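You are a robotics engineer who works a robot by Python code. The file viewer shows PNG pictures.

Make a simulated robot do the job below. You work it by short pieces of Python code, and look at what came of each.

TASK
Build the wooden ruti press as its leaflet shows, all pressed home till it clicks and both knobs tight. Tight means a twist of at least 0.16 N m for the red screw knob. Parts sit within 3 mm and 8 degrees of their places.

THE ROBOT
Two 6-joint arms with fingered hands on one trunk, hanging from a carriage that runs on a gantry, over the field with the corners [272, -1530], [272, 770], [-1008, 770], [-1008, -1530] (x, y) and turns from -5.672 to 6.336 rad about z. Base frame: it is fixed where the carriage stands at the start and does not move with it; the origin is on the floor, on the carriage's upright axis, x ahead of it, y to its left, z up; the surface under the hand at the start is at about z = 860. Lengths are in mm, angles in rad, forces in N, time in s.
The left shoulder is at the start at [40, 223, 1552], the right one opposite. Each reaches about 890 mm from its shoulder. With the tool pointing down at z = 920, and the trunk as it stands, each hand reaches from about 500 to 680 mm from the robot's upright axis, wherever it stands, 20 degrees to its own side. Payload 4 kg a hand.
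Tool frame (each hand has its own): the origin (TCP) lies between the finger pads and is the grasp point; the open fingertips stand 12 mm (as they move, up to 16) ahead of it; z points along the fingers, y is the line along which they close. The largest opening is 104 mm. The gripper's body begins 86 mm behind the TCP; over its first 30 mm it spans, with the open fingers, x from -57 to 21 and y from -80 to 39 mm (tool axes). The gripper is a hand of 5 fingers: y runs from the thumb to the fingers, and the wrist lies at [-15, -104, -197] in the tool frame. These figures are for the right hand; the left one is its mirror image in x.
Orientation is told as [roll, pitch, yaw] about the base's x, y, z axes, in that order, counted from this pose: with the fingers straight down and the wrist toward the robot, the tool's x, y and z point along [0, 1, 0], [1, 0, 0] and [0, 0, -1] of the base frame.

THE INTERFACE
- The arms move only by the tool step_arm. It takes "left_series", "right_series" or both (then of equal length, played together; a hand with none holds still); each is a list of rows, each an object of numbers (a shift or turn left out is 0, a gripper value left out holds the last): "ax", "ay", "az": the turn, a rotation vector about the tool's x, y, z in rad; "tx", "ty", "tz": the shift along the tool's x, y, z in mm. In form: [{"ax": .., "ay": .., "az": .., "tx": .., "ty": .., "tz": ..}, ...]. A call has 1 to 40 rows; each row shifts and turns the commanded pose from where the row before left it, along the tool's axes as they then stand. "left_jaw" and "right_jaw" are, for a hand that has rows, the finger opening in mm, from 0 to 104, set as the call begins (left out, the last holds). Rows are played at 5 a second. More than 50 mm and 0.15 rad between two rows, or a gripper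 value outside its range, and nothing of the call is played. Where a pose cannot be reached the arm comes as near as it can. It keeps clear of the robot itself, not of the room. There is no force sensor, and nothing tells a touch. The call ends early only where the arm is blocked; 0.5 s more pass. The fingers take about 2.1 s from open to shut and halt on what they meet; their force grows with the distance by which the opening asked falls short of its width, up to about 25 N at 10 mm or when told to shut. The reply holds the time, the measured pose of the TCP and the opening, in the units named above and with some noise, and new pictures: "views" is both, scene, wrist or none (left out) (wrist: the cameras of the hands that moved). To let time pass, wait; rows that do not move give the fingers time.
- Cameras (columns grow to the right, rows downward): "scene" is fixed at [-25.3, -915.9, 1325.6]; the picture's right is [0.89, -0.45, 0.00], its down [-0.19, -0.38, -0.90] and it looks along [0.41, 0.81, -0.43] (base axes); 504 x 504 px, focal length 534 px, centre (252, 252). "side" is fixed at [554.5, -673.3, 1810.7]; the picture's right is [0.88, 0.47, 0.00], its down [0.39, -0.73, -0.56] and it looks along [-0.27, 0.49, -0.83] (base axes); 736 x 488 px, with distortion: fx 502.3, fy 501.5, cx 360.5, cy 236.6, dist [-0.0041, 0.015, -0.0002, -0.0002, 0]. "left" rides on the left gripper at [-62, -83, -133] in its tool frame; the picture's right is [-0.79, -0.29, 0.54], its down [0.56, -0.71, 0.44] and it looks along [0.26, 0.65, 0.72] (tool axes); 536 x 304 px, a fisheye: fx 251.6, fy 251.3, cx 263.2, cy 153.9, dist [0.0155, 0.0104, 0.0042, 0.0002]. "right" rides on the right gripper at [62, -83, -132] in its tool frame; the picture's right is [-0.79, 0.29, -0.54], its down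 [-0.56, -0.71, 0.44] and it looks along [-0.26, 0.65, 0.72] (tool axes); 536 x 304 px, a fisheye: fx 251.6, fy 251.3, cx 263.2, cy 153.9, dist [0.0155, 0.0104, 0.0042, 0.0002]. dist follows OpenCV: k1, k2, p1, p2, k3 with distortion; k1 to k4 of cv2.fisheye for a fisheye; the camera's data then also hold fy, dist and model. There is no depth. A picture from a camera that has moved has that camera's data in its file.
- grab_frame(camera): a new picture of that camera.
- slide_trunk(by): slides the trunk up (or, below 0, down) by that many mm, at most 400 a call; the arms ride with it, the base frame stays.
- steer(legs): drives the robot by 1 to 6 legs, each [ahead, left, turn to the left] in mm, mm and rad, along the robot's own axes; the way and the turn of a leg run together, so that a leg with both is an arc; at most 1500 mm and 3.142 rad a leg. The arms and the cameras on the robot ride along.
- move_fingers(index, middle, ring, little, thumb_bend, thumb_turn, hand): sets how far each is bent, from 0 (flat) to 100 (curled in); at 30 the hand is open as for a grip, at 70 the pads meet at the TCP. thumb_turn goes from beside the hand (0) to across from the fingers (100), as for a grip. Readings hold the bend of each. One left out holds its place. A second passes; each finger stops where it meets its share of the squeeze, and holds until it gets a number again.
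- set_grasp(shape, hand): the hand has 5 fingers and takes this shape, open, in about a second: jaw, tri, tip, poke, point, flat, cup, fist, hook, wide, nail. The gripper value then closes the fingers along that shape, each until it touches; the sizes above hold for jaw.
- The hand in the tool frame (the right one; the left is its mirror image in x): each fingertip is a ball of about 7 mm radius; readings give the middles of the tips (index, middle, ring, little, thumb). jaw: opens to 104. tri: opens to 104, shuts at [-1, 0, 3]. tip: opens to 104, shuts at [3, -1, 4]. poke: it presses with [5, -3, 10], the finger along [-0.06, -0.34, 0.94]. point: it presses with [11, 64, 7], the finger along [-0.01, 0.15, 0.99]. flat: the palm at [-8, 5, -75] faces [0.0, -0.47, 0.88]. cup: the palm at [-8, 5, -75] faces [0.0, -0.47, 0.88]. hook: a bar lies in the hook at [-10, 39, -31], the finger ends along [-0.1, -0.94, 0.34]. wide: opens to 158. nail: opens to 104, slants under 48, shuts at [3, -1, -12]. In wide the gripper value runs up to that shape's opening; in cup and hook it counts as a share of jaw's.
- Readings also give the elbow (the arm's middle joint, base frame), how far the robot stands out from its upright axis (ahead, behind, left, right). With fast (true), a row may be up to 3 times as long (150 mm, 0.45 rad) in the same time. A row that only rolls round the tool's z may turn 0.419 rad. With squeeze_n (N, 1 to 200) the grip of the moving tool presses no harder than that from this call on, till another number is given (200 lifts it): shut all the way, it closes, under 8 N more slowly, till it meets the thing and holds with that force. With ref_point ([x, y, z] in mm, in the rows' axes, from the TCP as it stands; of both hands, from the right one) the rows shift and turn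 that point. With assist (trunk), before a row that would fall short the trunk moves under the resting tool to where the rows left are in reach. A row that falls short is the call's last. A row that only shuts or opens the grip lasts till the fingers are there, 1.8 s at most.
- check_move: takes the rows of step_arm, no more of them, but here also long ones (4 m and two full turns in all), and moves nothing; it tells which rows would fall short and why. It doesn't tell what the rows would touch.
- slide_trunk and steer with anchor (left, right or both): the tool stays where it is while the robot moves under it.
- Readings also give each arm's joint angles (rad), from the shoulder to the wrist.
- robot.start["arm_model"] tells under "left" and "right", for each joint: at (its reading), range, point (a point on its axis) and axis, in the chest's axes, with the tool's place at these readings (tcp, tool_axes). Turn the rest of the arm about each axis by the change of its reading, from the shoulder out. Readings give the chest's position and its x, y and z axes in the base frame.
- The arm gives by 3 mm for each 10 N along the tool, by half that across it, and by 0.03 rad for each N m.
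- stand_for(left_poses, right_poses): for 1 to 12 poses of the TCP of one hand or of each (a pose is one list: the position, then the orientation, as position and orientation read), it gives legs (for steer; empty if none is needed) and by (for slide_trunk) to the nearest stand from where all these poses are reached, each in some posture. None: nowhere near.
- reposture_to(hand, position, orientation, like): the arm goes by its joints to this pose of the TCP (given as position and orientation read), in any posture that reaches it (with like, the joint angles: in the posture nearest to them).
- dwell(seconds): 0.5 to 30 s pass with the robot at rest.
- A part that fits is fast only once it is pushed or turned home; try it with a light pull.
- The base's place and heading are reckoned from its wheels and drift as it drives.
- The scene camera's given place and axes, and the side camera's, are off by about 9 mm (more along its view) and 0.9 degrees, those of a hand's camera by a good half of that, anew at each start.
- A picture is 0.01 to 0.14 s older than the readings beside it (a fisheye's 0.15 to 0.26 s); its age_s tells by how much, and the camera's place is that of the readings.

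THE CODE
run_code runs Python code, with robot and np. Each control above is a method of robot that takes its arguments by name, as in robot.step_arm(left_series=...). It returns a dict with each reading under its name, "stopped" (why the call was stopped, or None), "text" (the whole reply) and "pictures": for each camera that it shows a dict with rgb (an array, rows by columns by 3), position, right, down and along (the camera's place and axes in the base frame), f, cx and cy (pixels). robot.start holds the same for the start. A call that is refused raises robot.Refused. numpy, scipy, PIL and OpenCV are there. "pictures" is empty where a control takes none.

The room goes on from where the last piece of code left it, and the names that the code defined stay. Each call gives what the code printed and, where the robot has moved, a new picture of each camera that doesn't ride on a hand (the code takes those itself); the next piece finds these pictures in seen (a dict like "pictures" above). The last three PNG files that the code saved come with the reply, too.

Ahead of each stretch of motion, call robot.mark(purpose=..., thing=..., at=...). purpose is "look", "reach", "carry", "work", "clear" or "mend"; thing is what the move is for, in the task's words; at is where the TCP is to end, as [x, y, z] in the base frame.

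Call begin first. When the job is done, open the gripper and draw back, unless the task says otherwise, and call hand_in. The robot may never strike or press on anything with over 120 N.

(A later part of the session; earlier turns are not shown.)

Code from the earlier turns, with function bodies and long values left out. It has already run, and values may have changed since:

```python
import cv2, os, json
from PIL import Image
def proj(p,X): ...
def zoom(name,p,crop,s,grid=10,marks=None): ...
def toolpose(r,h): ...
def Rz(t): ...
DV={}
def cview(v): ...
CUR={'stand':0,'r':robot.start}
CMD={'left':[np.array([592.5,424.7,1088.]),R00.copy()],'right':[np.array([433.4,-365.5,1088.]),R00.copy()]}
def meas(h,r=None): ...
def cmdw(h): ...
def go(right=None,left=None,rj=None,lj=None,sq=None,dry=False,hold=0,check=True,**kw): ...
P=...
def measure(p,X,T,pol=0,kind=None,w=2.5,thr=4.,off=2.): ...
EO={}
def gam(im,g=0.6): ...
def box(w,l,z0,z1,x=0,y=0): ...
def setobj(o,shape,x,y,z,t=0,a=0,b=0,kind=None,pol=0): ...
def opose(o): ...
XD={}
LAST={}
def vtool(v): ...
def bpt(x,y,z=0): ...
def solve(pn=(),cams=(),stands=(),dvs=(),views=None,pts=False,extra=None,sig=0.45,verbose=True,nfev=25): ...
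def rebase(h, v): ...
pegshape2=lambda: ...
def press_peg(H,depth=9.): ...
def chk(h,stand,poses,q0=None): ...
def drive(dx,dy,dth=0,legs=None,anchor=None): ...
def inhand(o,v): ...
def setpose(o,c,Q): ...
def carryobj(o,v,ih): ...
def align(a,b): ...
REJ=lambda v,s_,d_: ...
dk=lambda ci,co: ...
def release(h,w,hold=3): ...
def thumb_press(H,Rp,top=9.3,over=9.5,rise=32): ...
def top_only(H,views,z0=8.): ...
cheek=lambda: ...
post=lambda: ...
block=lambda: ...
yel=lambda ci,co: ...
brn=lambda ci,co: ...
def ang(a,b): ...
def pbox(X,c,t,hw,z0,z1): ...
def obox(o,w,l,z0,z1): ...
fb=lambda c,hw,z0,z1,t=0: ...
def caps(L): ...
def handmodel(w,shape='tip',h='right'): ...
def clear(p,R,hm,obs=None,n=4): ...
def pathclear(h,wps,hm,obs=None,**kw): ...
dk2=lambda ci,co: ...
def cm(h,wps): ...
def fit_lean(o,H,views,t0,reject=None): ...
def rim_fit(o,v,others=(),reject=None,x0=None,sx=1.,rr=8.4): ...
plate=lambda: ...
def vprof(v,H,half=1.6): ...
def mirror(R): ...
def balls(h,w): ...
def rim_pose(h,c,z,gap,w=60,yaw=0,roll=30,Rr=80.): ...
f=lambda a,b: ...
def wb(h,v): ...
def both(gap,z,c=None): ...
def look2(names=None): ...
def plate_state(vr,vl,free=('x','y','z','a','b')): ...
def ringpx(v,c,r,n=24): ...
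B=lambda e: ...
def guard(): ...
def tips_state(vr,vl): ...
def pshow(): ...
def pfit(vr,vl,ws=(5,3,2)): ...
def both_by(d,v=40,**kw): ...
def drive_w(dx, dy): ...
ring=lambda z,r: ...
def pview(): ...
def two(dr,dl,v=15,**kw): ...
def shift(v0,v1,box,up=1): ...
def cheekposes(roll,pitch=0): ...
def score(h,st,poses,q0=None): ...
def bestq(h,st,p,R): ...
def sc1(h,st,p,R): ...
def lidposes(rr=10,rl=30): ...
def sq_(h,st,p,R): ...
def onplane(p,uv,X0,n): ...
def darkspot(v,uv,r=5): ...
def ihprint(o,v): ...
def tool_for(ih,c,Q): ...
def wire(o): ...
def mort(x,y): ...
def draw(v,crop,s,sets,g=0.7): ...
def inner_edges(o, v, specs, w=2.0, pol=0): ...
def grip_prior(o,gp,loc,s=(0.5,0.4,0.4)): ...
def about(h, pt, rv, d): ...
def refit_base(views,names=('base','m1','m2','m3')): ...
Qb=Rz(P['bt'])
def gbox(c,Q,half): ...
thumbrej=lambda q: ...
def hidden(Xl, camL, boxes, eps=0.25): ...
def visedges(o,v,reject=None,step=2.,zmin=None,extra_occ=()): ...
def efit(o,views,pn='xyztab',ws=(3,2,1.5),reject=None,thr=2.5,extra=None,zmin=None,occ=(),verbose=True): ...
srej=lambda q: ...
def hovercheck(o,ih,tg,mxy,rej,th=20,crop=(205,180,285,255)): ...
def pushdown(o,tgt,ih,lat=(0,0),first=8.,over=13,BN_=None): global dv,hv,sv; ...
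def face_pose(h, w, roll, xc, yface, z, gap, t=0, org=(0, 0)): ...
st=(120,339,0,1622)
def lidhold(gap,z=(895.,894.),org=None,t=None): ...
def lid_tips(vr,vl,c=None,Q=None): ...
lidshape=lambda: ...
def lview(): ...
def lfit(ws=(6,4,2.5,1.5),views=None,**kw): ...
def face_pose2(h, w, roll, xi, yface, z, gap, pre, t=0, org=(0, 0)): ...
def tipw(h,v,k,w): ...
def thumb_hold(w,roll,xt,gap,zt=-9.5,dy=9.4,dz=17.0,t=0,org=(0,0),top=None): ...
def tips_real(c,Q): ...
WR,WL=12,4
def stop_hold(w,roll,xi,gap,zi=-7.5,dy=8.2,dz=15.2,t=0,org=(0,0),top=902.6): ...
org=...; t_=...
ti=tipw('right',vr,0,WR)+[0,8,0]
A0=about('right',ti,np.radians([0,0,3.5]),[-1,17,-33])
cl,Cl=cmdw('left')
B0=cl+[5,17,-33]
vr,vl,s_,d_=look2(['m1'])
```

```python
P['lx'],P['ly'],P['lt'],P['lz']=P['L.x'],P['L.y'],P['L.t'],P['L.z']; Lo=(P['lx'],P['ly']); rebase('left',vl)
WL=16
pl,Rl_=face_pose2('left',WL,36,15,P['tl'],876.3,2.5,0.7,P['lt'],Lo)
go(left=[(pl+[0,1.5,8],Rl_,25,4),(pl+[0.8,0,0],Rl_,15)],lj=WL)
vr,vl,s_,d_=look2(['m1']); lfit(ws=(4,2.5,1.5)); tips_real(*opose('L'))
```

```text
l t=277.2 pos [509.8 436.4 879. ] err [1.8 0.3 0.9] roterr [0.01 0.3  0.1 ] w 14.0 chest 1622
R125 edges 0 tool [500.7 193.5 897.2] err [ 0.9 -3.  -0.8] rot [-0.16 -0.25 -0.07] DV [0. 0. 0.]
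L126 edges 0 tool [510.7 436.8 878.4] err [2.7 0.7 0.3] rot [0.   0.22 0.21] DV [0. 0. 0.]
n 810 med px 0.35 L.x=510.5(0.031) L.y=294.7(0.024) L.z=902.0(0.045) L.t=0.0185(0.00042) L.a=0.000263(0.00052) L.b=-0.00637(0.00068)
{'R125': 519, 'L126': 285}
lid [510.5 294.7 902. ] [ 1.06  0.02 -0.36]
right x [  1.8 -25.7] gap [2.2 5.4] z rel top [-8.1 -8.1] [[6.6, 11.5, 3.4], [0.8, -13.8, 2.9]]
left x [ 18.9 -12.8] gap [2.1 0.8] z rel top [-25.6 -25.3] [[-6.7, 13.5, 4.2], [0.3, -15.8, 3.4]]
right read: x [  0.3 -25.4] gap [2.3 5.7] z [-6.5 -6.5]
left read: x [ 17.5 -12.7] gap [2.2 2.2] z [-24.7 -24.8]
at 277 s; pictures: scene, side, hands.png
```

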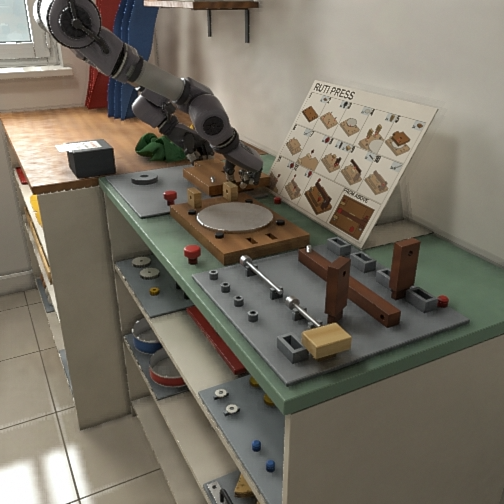

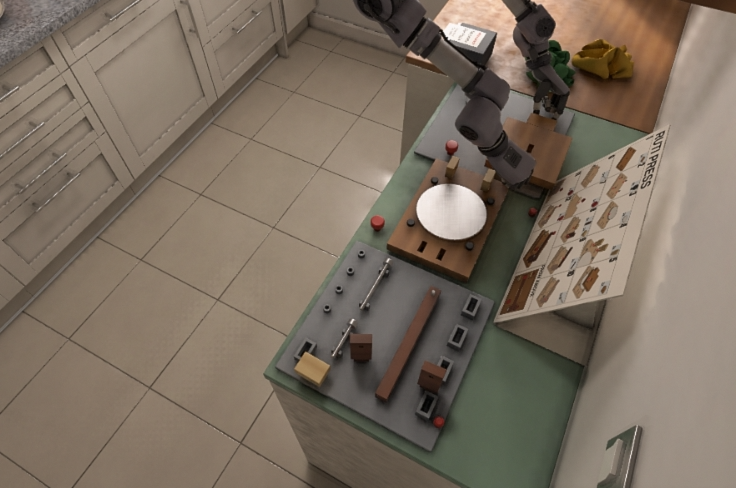

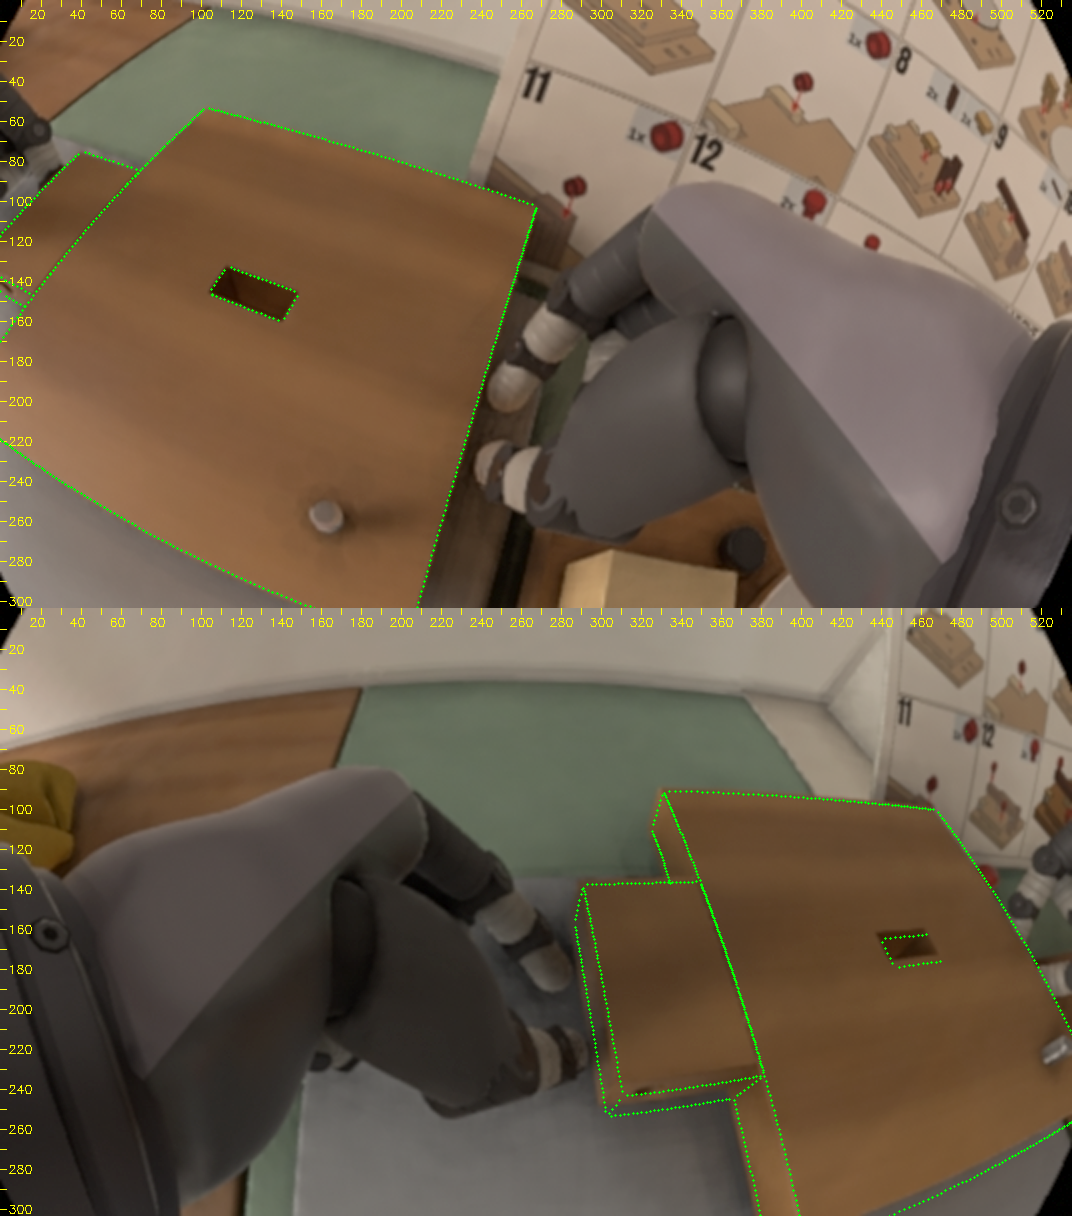

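```python
def efit(o,views,pn='xyztab',ws=(3,2,1.5),reject=None,thr=2.5,extra=None,zmin=None,occ=(),verbose=True,dvs=(),keepstatic=False):
    keep={v:EO.get(v,[]) for v in views}
    for w in ws:
        cnt={}
        for v in views:
            k=o+'@'+v; fn=visedges(o,v,(reject or {}).get(v),zmin=zmin,extra_occ=occ); EO[v]=list(keep[v]) if keepstatic else []
            if len(fn()[0])==0: continue
            XD[k]=(fn,0,None); ok,e,n=measure(cview(v),*fn(),0,None,w,thr); cnt[v]=int(ok.sum())
            if ok.any(): EO[v]=EO[v]+[(k,np.where(ok)[0],e[ok],n[ok])]
        solve([o+'.'+k for k in pn],views=list(views),dvs=list(dvs),verbose=verbose and w==ws[-1],extra=extra,sig=0.45 if w<3 else 1.0)
    if verbose: print(cnt,{v:DV[v][:3].round(1).tolist() for v in dvs})
    for v in views: LAST[v]=EO[v]; EO[v]=keep[v]
lfit(ws=(6,4,2.5,1.5),dvs=[vr,vl]); tips_real(*opose('L'))
```

```text
n 1045 med px 0.18 L.x=512.1(0.67) L.y=295.2(0.67) L.z=902.2(0.65) L.t=0.0132(0.0014) L.a=-0.00322(0.0014) L.b=0.00259(0.0015)
{'R125': 519, 'L126': 508} {'R125': [1.9, 0.9, -0.3], 'L126': [-1.9, -0.9, 0.3]}
lid [512.1 295.2 902.2] [ 0.76 -0.18  0.15]
right x [  2.3 -25.2] gap [2.  5.2] z rel top [-9.1 -9.3] [[6.6, 11.5, 3.4], [0.8, -13.8, 2.9]]
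left x [ 15.2 -16.5] gap [ 0.9 -0.6] z rel top [-24.7 -24.8] [[-6.7, 13.5, 4.2], [0.3, -15.8, 3.4]]
right read: x [  0.9 -24.9] gap [2.1 5.5] z [-7.5 -7.7]
left read: x [ 13.8 -16.4] gap [0.9 0.9] z [-23.8 -24.2]
at 277 s; pictures: hands.png
```

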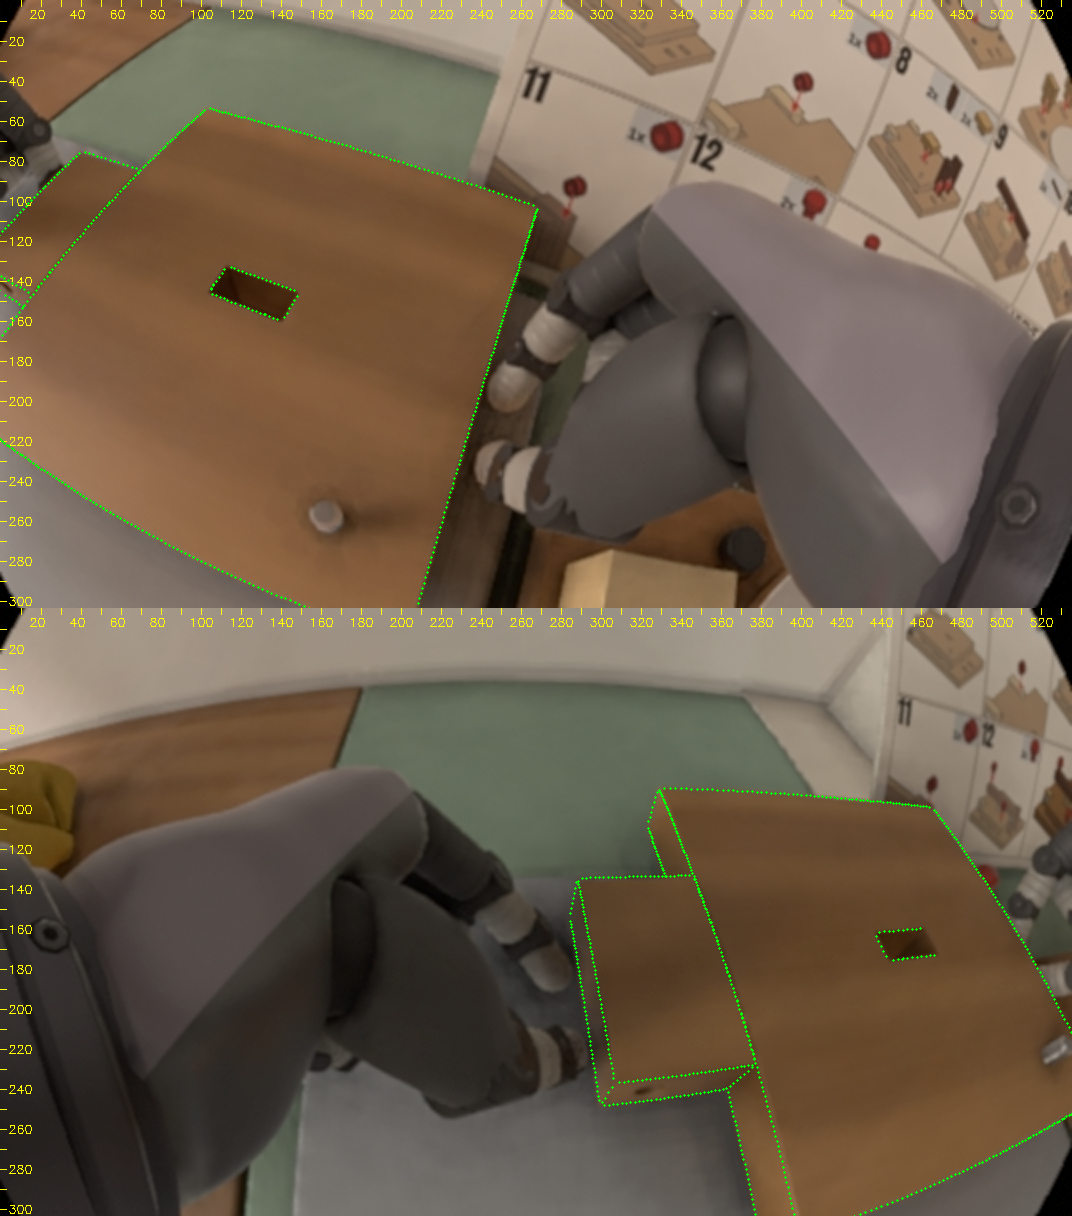

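```python
cr,Cr=cmdw('right'); cl,Cl=cmdw('left')
go(right=[(cr+[-2.5,2.2,-0.8],Cr,8,0.7),(cr+[-2.5,7.4,-0.8],Cr,11)],left=[(cl+[0,-1.5,-2.3],Cl,7,0.7),(cl+[0,-8,-2.6],Cl,13)])
robot.mark(purpose='carry',thing='lid',at=bpt(-14,-96,25).round().tolist())
both_by([0,0,16],25)
vr,vl,s_,d_=look2(['m1'])
P['L.z']+=14; lfit(ws=(8,5,3,2,1.5),dvs=[vr,vl]); tips_real(*opose('L'))
```

```text
r t=278.7 pos [499.3 198.4 897.9] err [ 2.  -5.5  0.6] roterr [-0.55 -0.35 -0.19] w 12.8 chest 1622
l t=278.7 pos [509.8 433.5 876.6] err [1.8 5.4 1.1] roterr [0.17 0.39 0.03] w 17.4 chest 1622
r t=280.0 pos [498.6 197.8 912.3] err [ 1.3 -6.1 -1. ] roterr [-0.65 -0.17 -0.19] w 13.1 chest 1622
l t=280.0 pos [508.5 430.9 890.3] err [ 0.5  2.8 -1.2] roterr [0.31 0.01 0.19] w 13.1 chest 1622
R127 edges 0 tool [498.  197.1 911.9] err [ 0.8 -6.8 -1.3] rot [-0.63 -0.24 -0.15] DV [0. 0. 0.]
L128 edges 0 tool [509.1 432.3 890.3] err [ 1.1  4.3 -1.1] rot [ 0.31 -0.13  0.14] DV [0. 0. 0.]
n 1043 med px 0.16 L.x=511.5(0.67) L.y=295.9(0.67) L.z=915.4(0.65) L.t=-0.00898(0.0014) L.a=-0.0283(0.0015) L.b=-0.0327(0.0016)
{'R127': 540, 'L128': 485} {'R127': [1.0, 0.4, 0.5], 'L128': [-1.0, -0.4, -0.5]}
lid [511.5 295.9 915.4] [-0.51 -1.62 -1.87]
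right x [  1.3 -26.1] gap [-0.7  3.1] z rel top [-9.3 -8.5] [[6.6, 11.5, 3.4], [0.8, -13.8, 2.9]]
left x [ 11.1 -20.5] gap [-2.7 -4.9] z rel top [-23.8 -22.9] [[-6.7, 11.5, 4.1], [1.1, -12.3, 1.5]]
right read: x [ -0.1 -25.8] gap [-0.6  3.4] z [-7.5 -6.9]
left read: x [  7.8 -17.3] gap [-3.2 -1. ] z [-22.5 -21.7]
at 280 s; pictures: scene, side, hands.png
```

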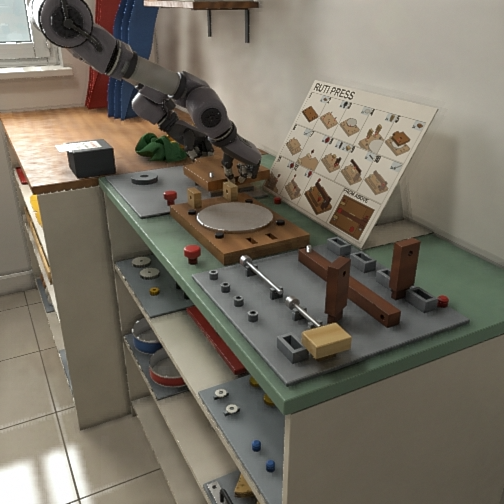

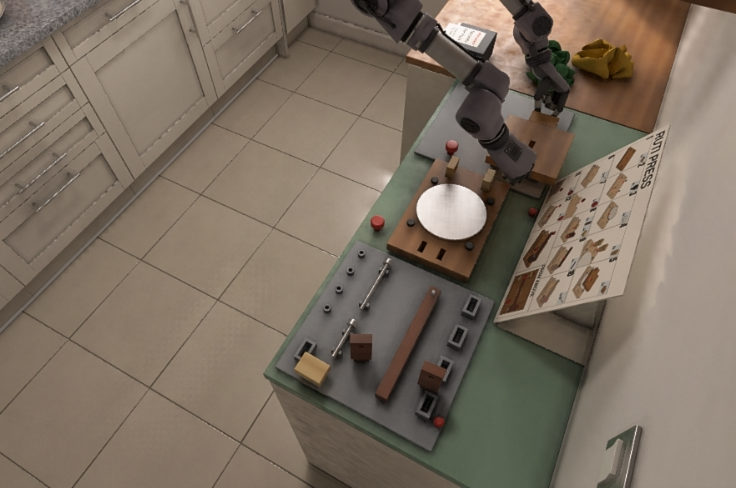

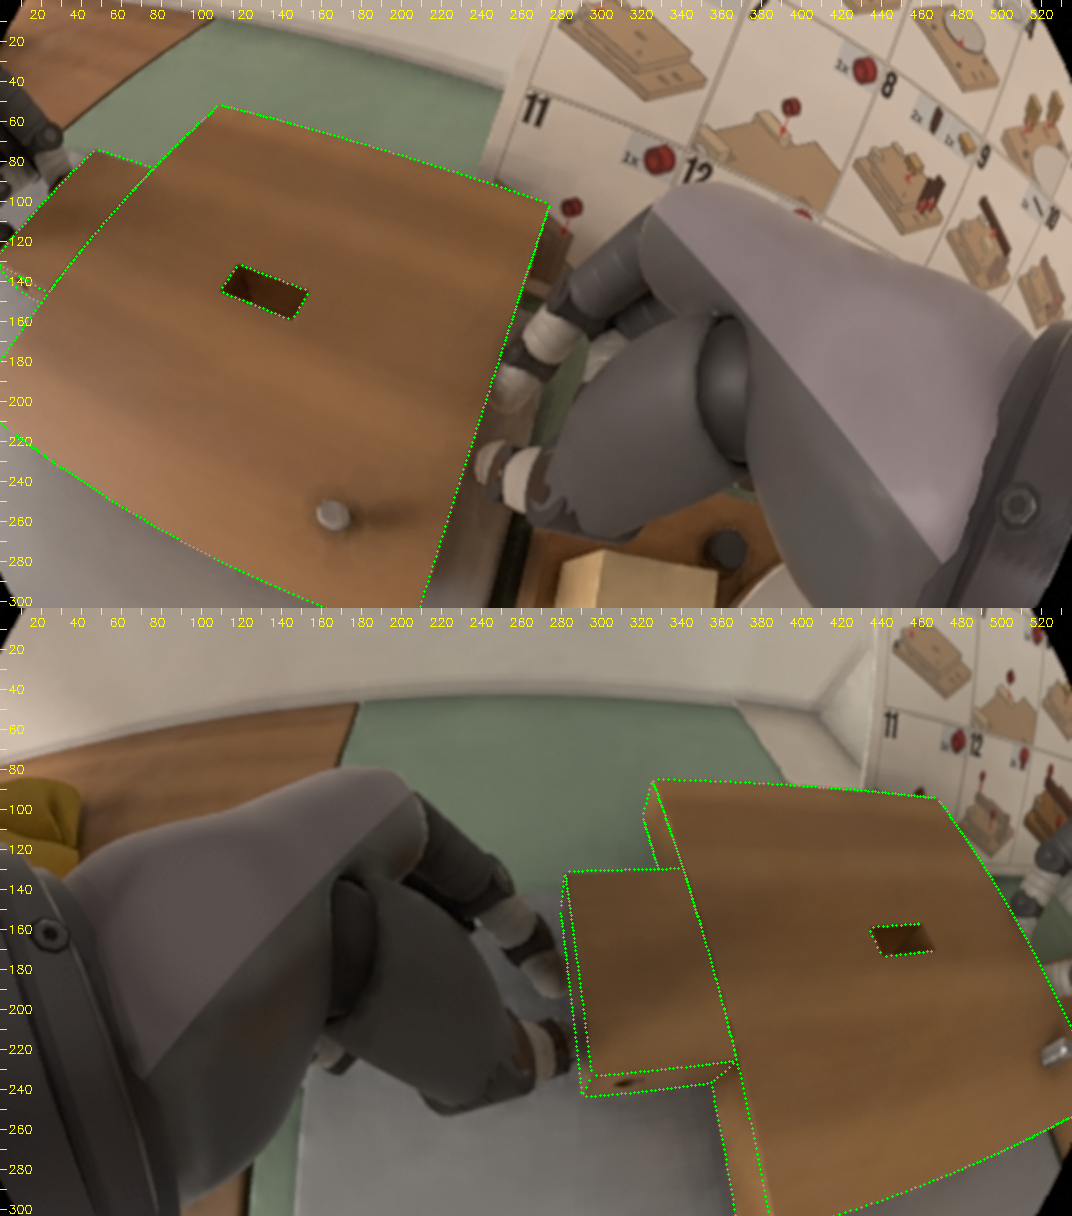

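```python
two([0,0.7,34],[0,-1.2,38],40)
vr,vl,s_,d_=look2(['m1'])
P['L.z']+=35.5; P['L.a']+=0.015; lfit(ws=(8,5,3,2,1.5),dvs=[vr,vl]); tips_real(*opose('L'))
```

```text
r t=281.6 pos [498.2 197.5 946.7] err [ 0.9 -7.1 -0.6] roterr [-0.83 -0.27 -0.24] w 11.0 chest 1622
l t=281.6 pos [507.3 431.7 929.3] err [-0.7  4.8 -0.2] roterr [ 0.57 -0.11  0.05] w 14.1 chest 1622
R129 edges 0 tool [497.6 196.8 946.4] err [ 0.3 -7.8 -0.9] rot [-0.81 -0.23 -0.18] DV [0. 0. 0.]
L130 edges 0 tool [508.7 432.7 927.6] err [ 0.7  5.8 -1.9] rot [ 0.55 -0.12  0.04] DV [0. 0. 0.]
n 1077 med px 0.21 L.x=511.4(0.67) L.y=295.5(0.67) L.z=949.5(0.65) L.t=-0.00967(0.0014) L.a=-0.00971(0.0015) L.b=-0.0843(0.0015)
{'R129': 547, 'L130': 512} {'R129': [0.8, 1.0, -0.3], 'L130': [-0.8, -1.0, 0.3]}
lid [511.4 295.5 949.5] [-0.55 -0.56 -4.83]
right x [  0.3 -27. ] gap [-0.8  3. ] z rel top [-8.  -5.7] [[6.6, 11.5, 3.4], [0.8, -13.8, 2.9]]
left x [  9.8 -21.7] gap [-2.8 -5. ] z rel top [-22.9 -20.3] [[-6.6, 12.2, 3.6], [2.3, -12.2, 2.0]]
right read: x [ -1.  -26.6] gap [-0.7  3.2] z [-6.2 -4.2]
left read: x [  7.2 -18.7] gap [-2.7 -0.4] z [-21.2 -20.4]
at 282 s; pictures: scene, side, hands.png
```

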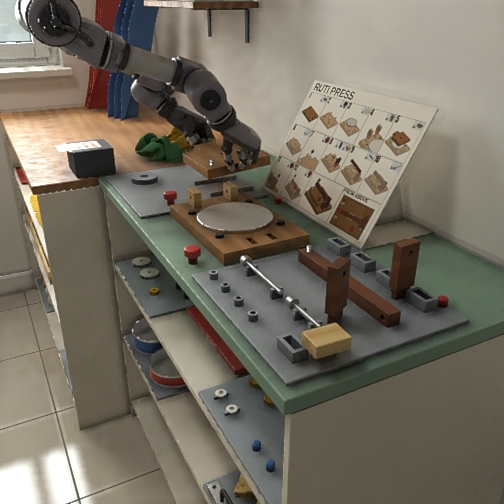

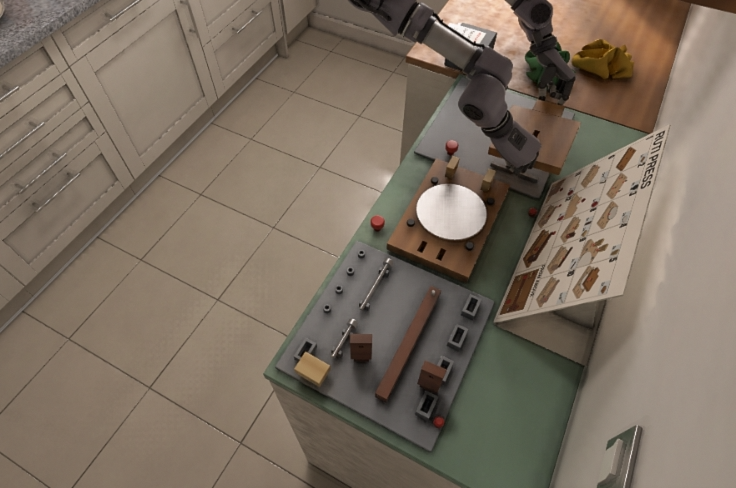

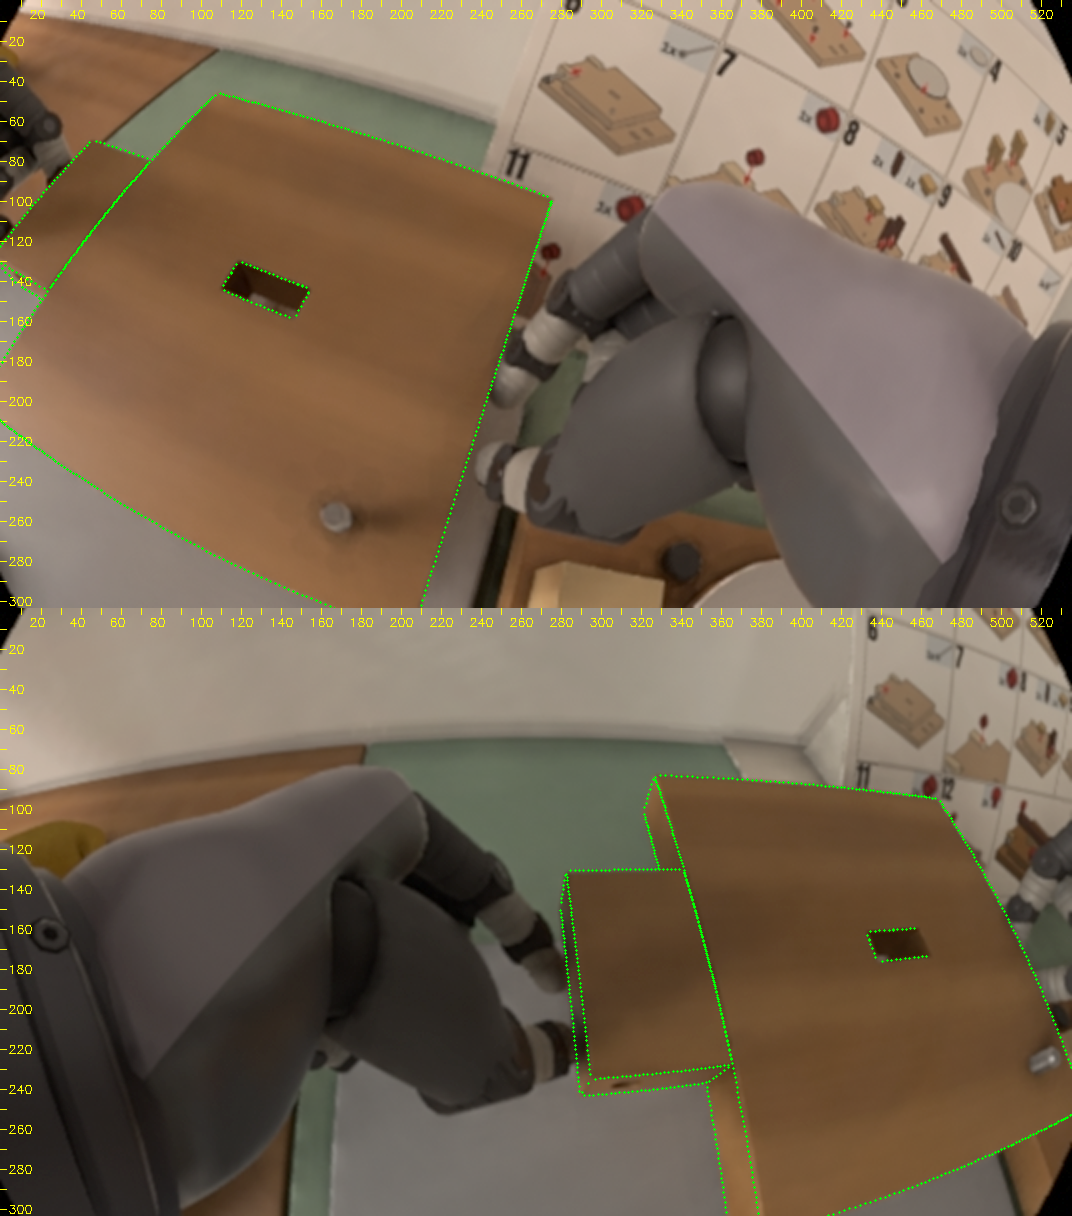

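```python
c,Q=opose('L'); mid=c+Q@[-5,P['tl']+7,-21]
e=cmdw('left')[0]-vtool(vl)[0]
Tl=about('left',mid+e,np.radians([0,4,0]),[0,5,11]); cr,Cr=cmdw('right')
go(right=[(cr+[0,5,10],Cr,20)],left=[(*Tl,20)])
vr,vl,s_,d_=look2(['m1'])
P['L.z']+=10; P['L.y']+=5; P['L.b']=-0.02; lfit(ws=(8,5,3,2,1.5),dvs=[vr,vl]); tips_real(*opose('L'))
```

```text
r t=282.9 pos [496.6 201.9 951.7] err [-0.7 -7.7 -5.6] roterr [-0.6  -0.18 -0.19] w 12.2 chest 1622
l t=282.9 pos [508.9 436.3 938.6] err [ 0.8  4.4 -2. ] roterr [ 0.54 -0.35  0.03] w 14.1 chest 1622
R131 edges 0 tool [497.  201.7 953. ] err [-0.2 -7.9 -4.2] rot [-0.74 -0.22 -0.18] DV [0. 0. 0.]
L132 edges 0 tool [508.6 438.1 939.4] err [ 0.5  6.2 -1.2] rot [ 0.62 -0.3   0.03] DV [0. 0. 0.]
n 1042 med px 0.19 L.x=511.9(0.67) L.y=300.1(0.67) L.z=958.3(0.65) L.t=-0.0148(0.0014) L.a=0.0134(0.0015) L.b=-0.0119(0.0015)
{'R131': 532, 'L132': 492} {'R131': [1.2, 1.1, -0.5], 'L132': [-1.2, -1.1, 0.5]}
lid [511.9 300.1 958.3] [-0.85  0.77 -0.68]
right x [  0.5 -26.9] gap [-1.1  2.8] z rel top [-8.2 -7.8] [[6.6, 11.5, 3.4], [0.8, -13.8, 2.9]]
left x [  9.9 -21.7] gap [-2.7 -5. ] z rel top [-22.9 -20.5] [[-6.6, 12.2, 3.6], [2.3, -12.2, 2.0]]
right read: x [ -0.9 -26.6] gap [-1.   3.1] z [-6.5 -6.2]
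left read: x [  7.2 -18.7] gap [-2.6 -0.4] z [-21.2 -20.7]
at 283 s; pictures: scene, side, hands.png
```

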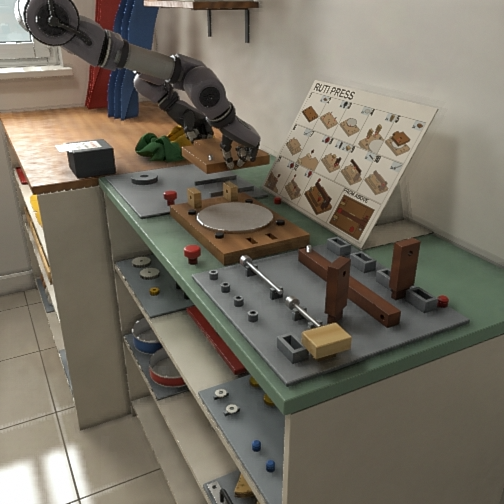

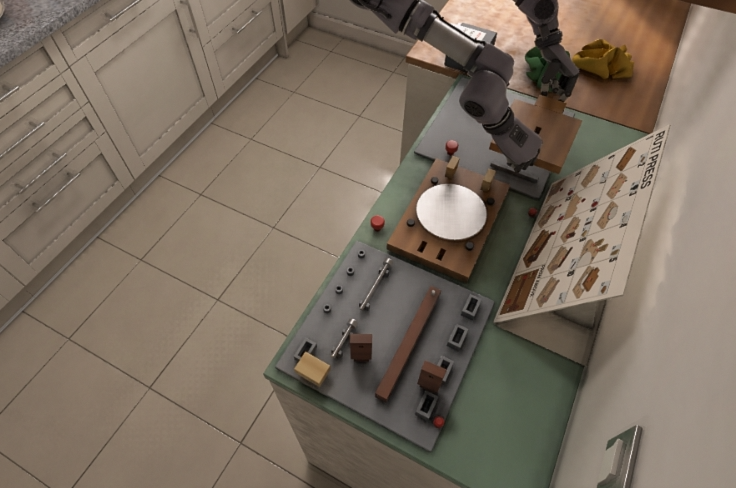

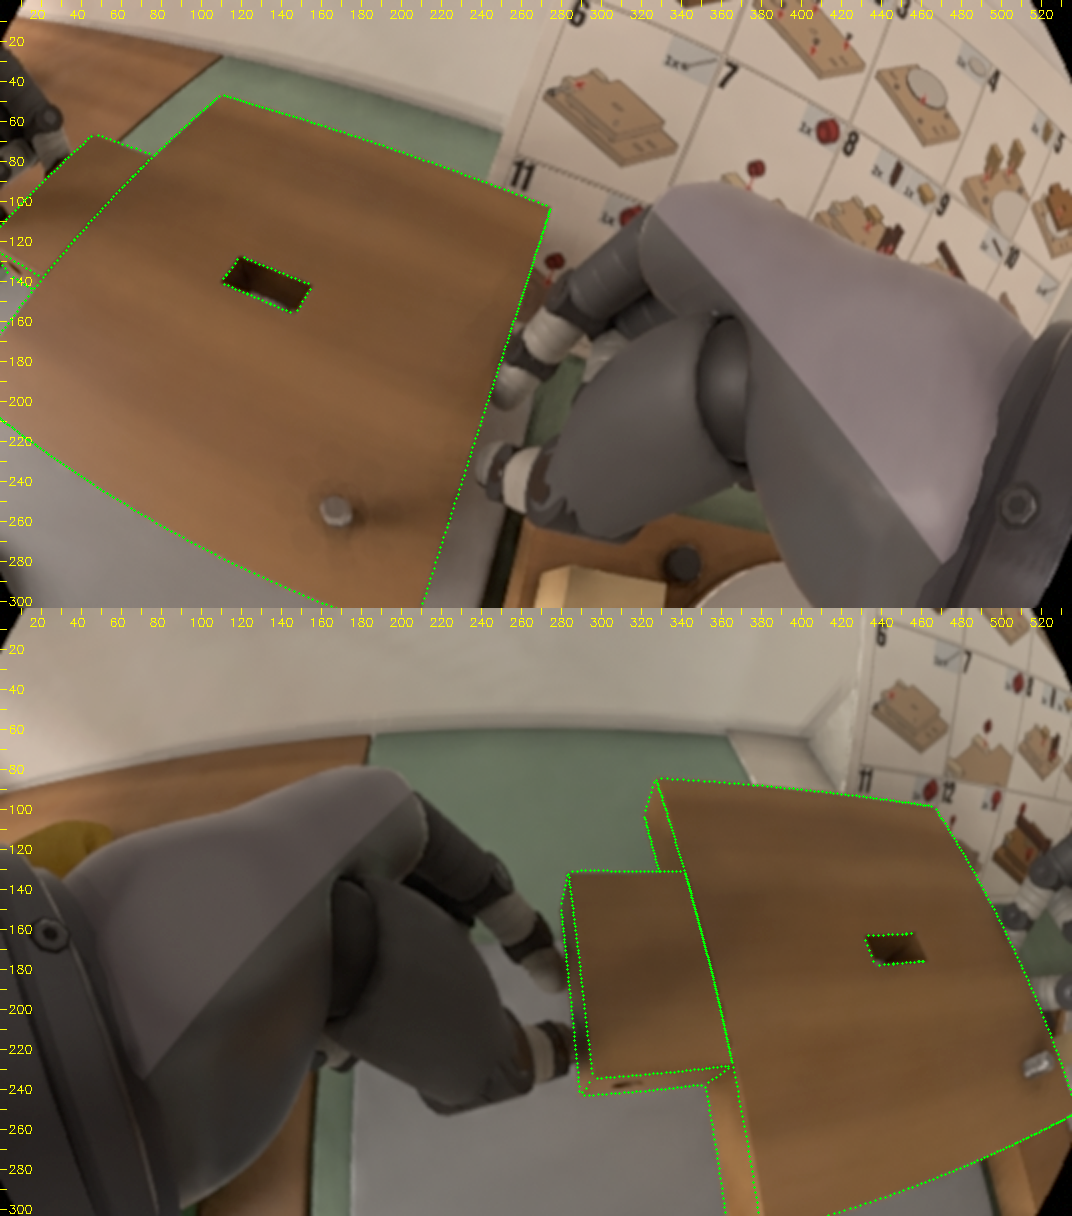

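```python
def drive_keep(leg):
    err={h:(toolpose(CUR['r'],h)[0]-CMD[h][0],toolpose(CUR['r'],h)[1]@CMD[h][1].T) for h in CMD}
    r=drive(0,0,legs=[[float(x) for x in leg]])
    for h in CMD:
        p,R=toolpose(r,h); CMD[h]=[p-err[h][0],err[h][1].T@R]
    return r
x0,y0,t0=CUR['r']['robot x, y, heading']; c,Q=opose('L'); dth=P['bt']-P['L.t']
rel=c[:2]-[x0,y0]; tgt=np.array([P['bx'],P['by']])-(Rz(dth)@np.r_[rel,0])[:2]; dl=Rz(-dth/2-t0)@np.r_[tgt-[x0,y0],0]
ihL=inhand('L',vr)
drive_keep([dl[0],dl[1],dth])
vr,vl,s_,d_=look2(['m1','m2'])
carryobj('L',vr,ihL); lfit(ws=(8,5,3,2,1.5),dvs=[vr,vl]); tips_real(*opose('L')); print('base',bpt(0,0).round(1),np.degrees(P['bt']))
```

```text
r t=285.1 pos [396.6 -61.5 952.8] err [-0.2 -2.3 -1.7] roterr [-0.3  -0.09 -0.09] w 11.4 chest 1622
l t=285.1 pos [403.6 173.8 939.1] err [ 0.3  1.3 -0.6] roterr [ 0.27 -0.18  0.01] w 14.2 chest 1622
carriage [20.3, 70.6, 0.02]
R133 edges 10 tool [397.6 -60.9 951.7] err [ 0.4 -7.4 -6.7] rot [-0.58 -0.06 -0.16] DV [-0.   0.  -0.1]
L134 edges 0 tool [402.3 172.6 940.1] err [-0.3  2.9 -1. ] rot [ 0.51 -0.46  0.04] DV [0. 0. 0.]
n 1082 med px 0.23 L.x=409.6(0.67) L.y=36.5(0.67) L.z=958.2(0.65) L.t=0.00698(0.0014) L.a=0.0125(0.0015) L.b=0.00695(0.0015)
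{'R133': 527, 'L134': 537} {'R133': [0.2, -0.2, 0.5], 'L134': [-0.2, 0.2, -0.5]}
lid [409.6  36.5 958.2] [0.4  0.72 0.4 ]
right x [  0.6 -26.8] gap [-1.1  2.8] z rel top [-8.4 -8.5] [[6.6, 11.5, 3.4], [0.8, -13.8, 2.9]]
left x [ 10.  -21.5] gap [-2.9 -5.2] z rel top [-23.1 -21.1] [[-6.6, 12.2, 3.6], [2.3, -12.2, 2.0]]
right read: x [ -0.9 -26.5] gap [-1.   3.1] z [-6.7 -6.9]
left read: x [  7.4 -18.6] gap [-2.8 -0.6] z [-21.4 -21.2]
base [411.   31.  887.2] 0.6550291905184595
at 285 s; pictures: scene, side, hands.png
```

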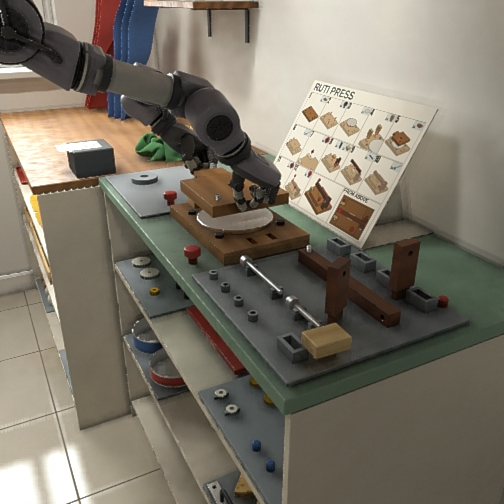

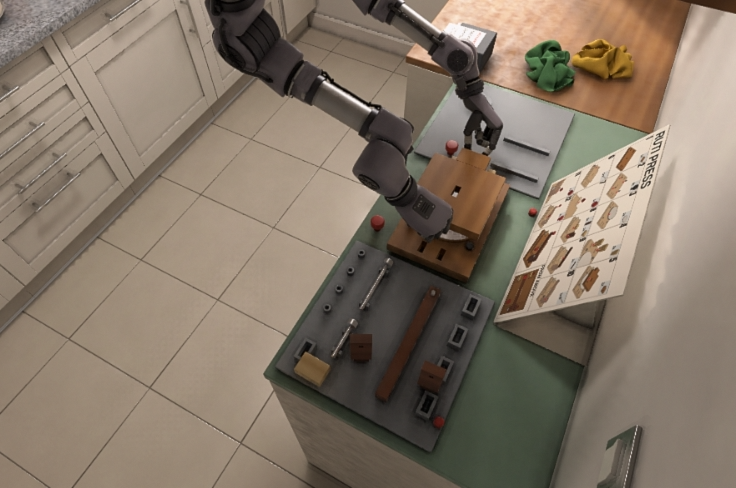

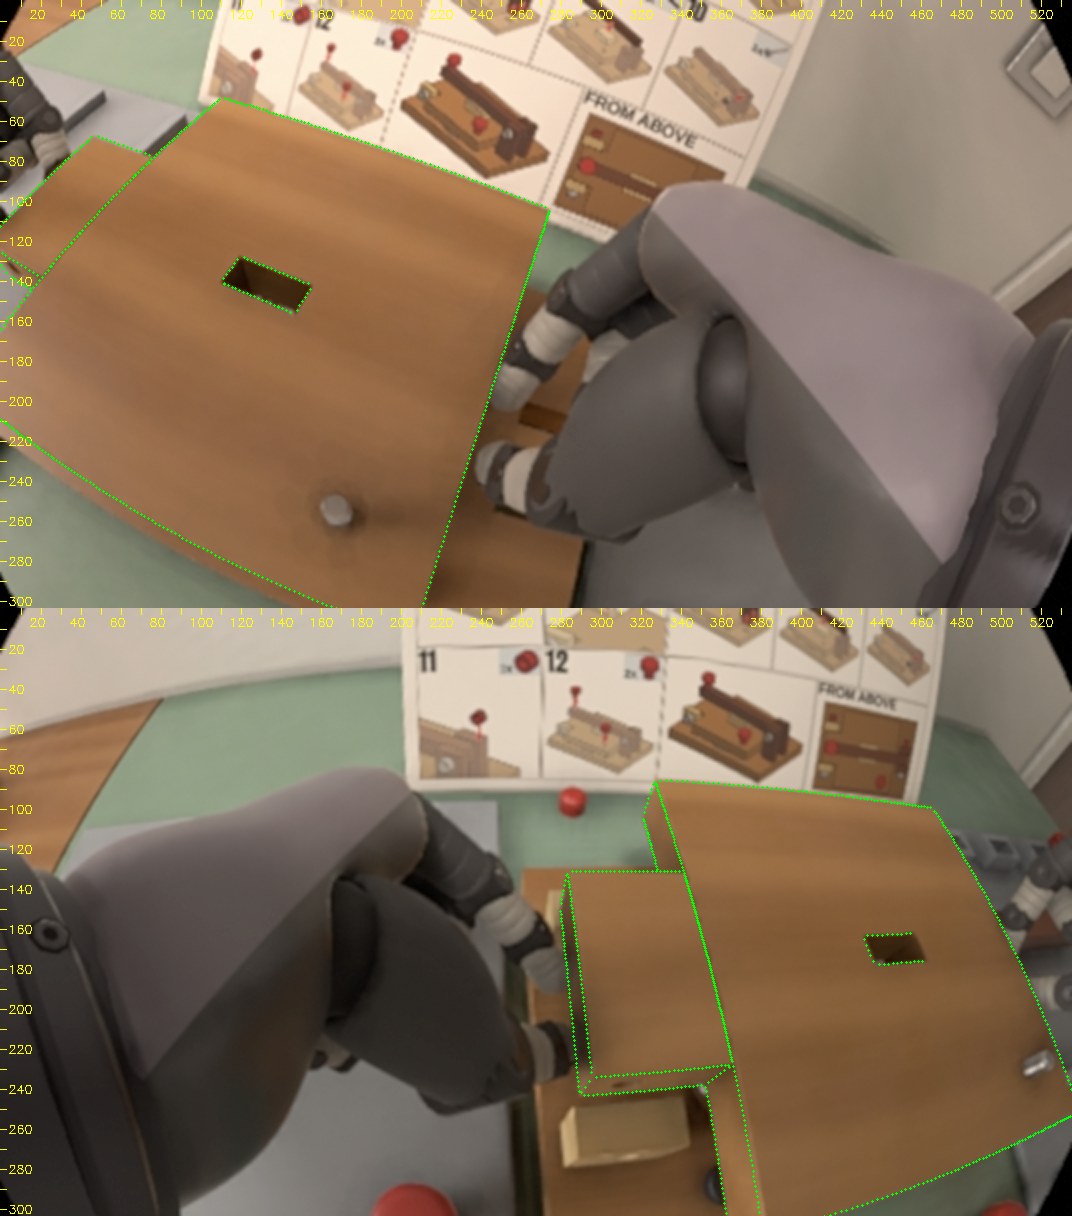

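```python
baseshape=lambda:[box(P['bw'],P['bl'],-28,0)]+[box(P['mw'],P['ml'],-0.01,0.01,a*P['mxa'],-P['mya']) for a in (-1,1)]
def syncbase():
    global Qb
    Qb=Rz(P['bt']); setpose('Bs',bpt(0,0),Qb); setpose('k1',bpt(45,115),Qb); setpose('k2',bpt(-45,115),Qb)
setobj('Bs',baseshape,0,0,0); syncbase()
def handsph(h,v=None,pad=3.):
    r=CUR['r']; p,R=vtool(v) if v else meas(h); X,Rr=handmodel(r[h+'_gripper_width']+2,r[h+'_shape'] if r[h+'_shape'] in('tip','tri','jaw') else 'tip',h)
    m=~((np.abs(X[:,0])>30)&(X[:,2]<-125)&(X[:,1]<-70)&(Rr<23)); return p+X[m]@R.T,Rr[m]+pad
def handhidden(cam,X,sph):
    C,Rr=sph; d=X-cam; L=np.linalg.norm(d,axis=1); u=d/L[:,None]; w=C-cam; t=u@w.T; d2=(w**2).sum(1)[None]-t**2
    return ((d2<Rr[None]**2)&(t>15)&(t<L[:,None]+Rr[None]*0.3)&(np.linalg.norm(w,axis=1)>Rr+3)[None]).any(1)
def edgeset(o,v,occ=(),sph=None,zmin=None,reject=None,step=2.):
    fn=visedges(o,v,reject,step,zmin=zmin,extra_occ=[x for x in occ if x!=o]); X,T=fn(); ok=np.ones(len(X),bool)
    if sph is not None and len(X): ok=~handhidden(cview(v)['position'],X,sph)
    return (lambda:tuple(a[ok] for a in fn())) if ok.any() else None
def mfit(views,objs,pn=(),ws=(4,2.5,1.5),hv_={},thr=2.5,verbose=True,extra=None,zmin={},dvs=None,reject={},occ=None,stand=False):
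    dvs=[v for v in views if v[0] in 'RL'] if dvs is None else dvs
    for w in ws:
        S=[handsph(h,hv_.get(h)) for h in ('right','left')]; sph=(np.vstack([s[0] for s in S]),np.r_[S[0][1],S[1][1]]); cnt={}
        for v in views:
            EO[v]=[]
            for o in objs:
                fn=edgeset(o,v,occ or objs,sph,zmin.get(o),reject.get(v)); k=o+'@'+v
                if fn is None: continue
                XD[k]=(fn,0,None); ok,e,n=measure(cview(v),*fn(),0,None,w,thr)
                if ok.sum()>=4: EO[v].append((k,np.where(ok)[0],e[ok],n[ok])); cnt[k]=int(ok.sum())
        solve(list(pn),views=list(views),dvs=dvs,stands=[CUR['stand']] if stand else [],verbose=verbose and w==ws[-1],extra=extra,sig=0.45 if w<3 else 1.0)
    if verbose: print(cnt,{v:DV[v][:3].round(1).tolist() for v in dvs})
    for v in views: LAST[v]=EO[v]; EO[v]=[]
def mshow(v,crop,s,g=0.75):
    p=cview(v); im=gam(zoom(None,p,crop,s,grid=20),g); f=lambda q:(int(round((q[0]-crop[0]+.5)*s-.5)),int(round((q[1]-crop[1]+.5)*s-.5)))
    for k,i,e,n in LAST.get(v,[]):
        for a,b in zip(proj(p,XD[k][0]()[0][i]),e): cv2.circle(im,f(a),1,(0,255,0) if np.linalg.norm(a-b)<0.8 else (255,0,255),-1)
    return im
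ZM={'k1':887.5,'k2':887.5}
def lidstate(ws=(4,2.5,1.5),stand=False):
    EO[vr]=[];EO[vl]=[]
    mfit([vr,vl],['L','Bs','k1','k2'],['L.'+k for k in 'xyztab'],ws=ws,hv_={'right':vr,'left':vl},zmin=ZM,stand=stand)
    c,Q=opose('L'); loc=lambda X:((c+Q@np.array(X,float)-bpt(0,0))@Qb).round(2)
    print('centre',loc([0,0,-22]),'tongue low corners near',loc([-35.6,96,-22]),loc([-35.6,127.7,-22]),'far',loc([35.6,96,-22]),loc([35.6,127.7,-22]),'hole',loc([0,115,-11]),'angles',np.degrees([P['L.t']-P['bt'],P['L.a'],P['L.b']]).round(2))
    Image.fromarray(np.vstack([mshow(vr,(0,0,536,304),2),mshow(vl,(0,0,536,304),2)])).save('hands.png')
    Image.fromarray(mshow(vl,(255,115,385,295),6)).save('a.png')
lidstate(stand=True)
```

```text
n 1363 med px 0.23 L.x=409.9(0.09) L.y=37.6(0.09) L.z=958.9(0.19) L.t=0.00313(0.00063) L.a=0.013(0.001) L.b=0.00883(0.0012)
stand 9 [1.88 1.81] -0.232
{'L@R133': 510, 'Bs@R133': 119, 'L@L134': 573, 'Bs@L134': 54, 'k1@L134': 5, 'k2@L134': 81} {'R133': [0.2, -0.3, 1.3], 'L134': [-0.2, 0.4, 0.1]}
centre [-1.27  6.9  49.66] tongue low corners near [-36.06 103.18  51.21] [-35.8  134.88  51.62] far [ 35.13 102.59  50.59] [ 35.4  134.28  51.  ] hole [ -0.21 121.74  62.14] angles [-0.48  0.74  0.51]
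at 285 s; pictures: hands.png, a.png
```

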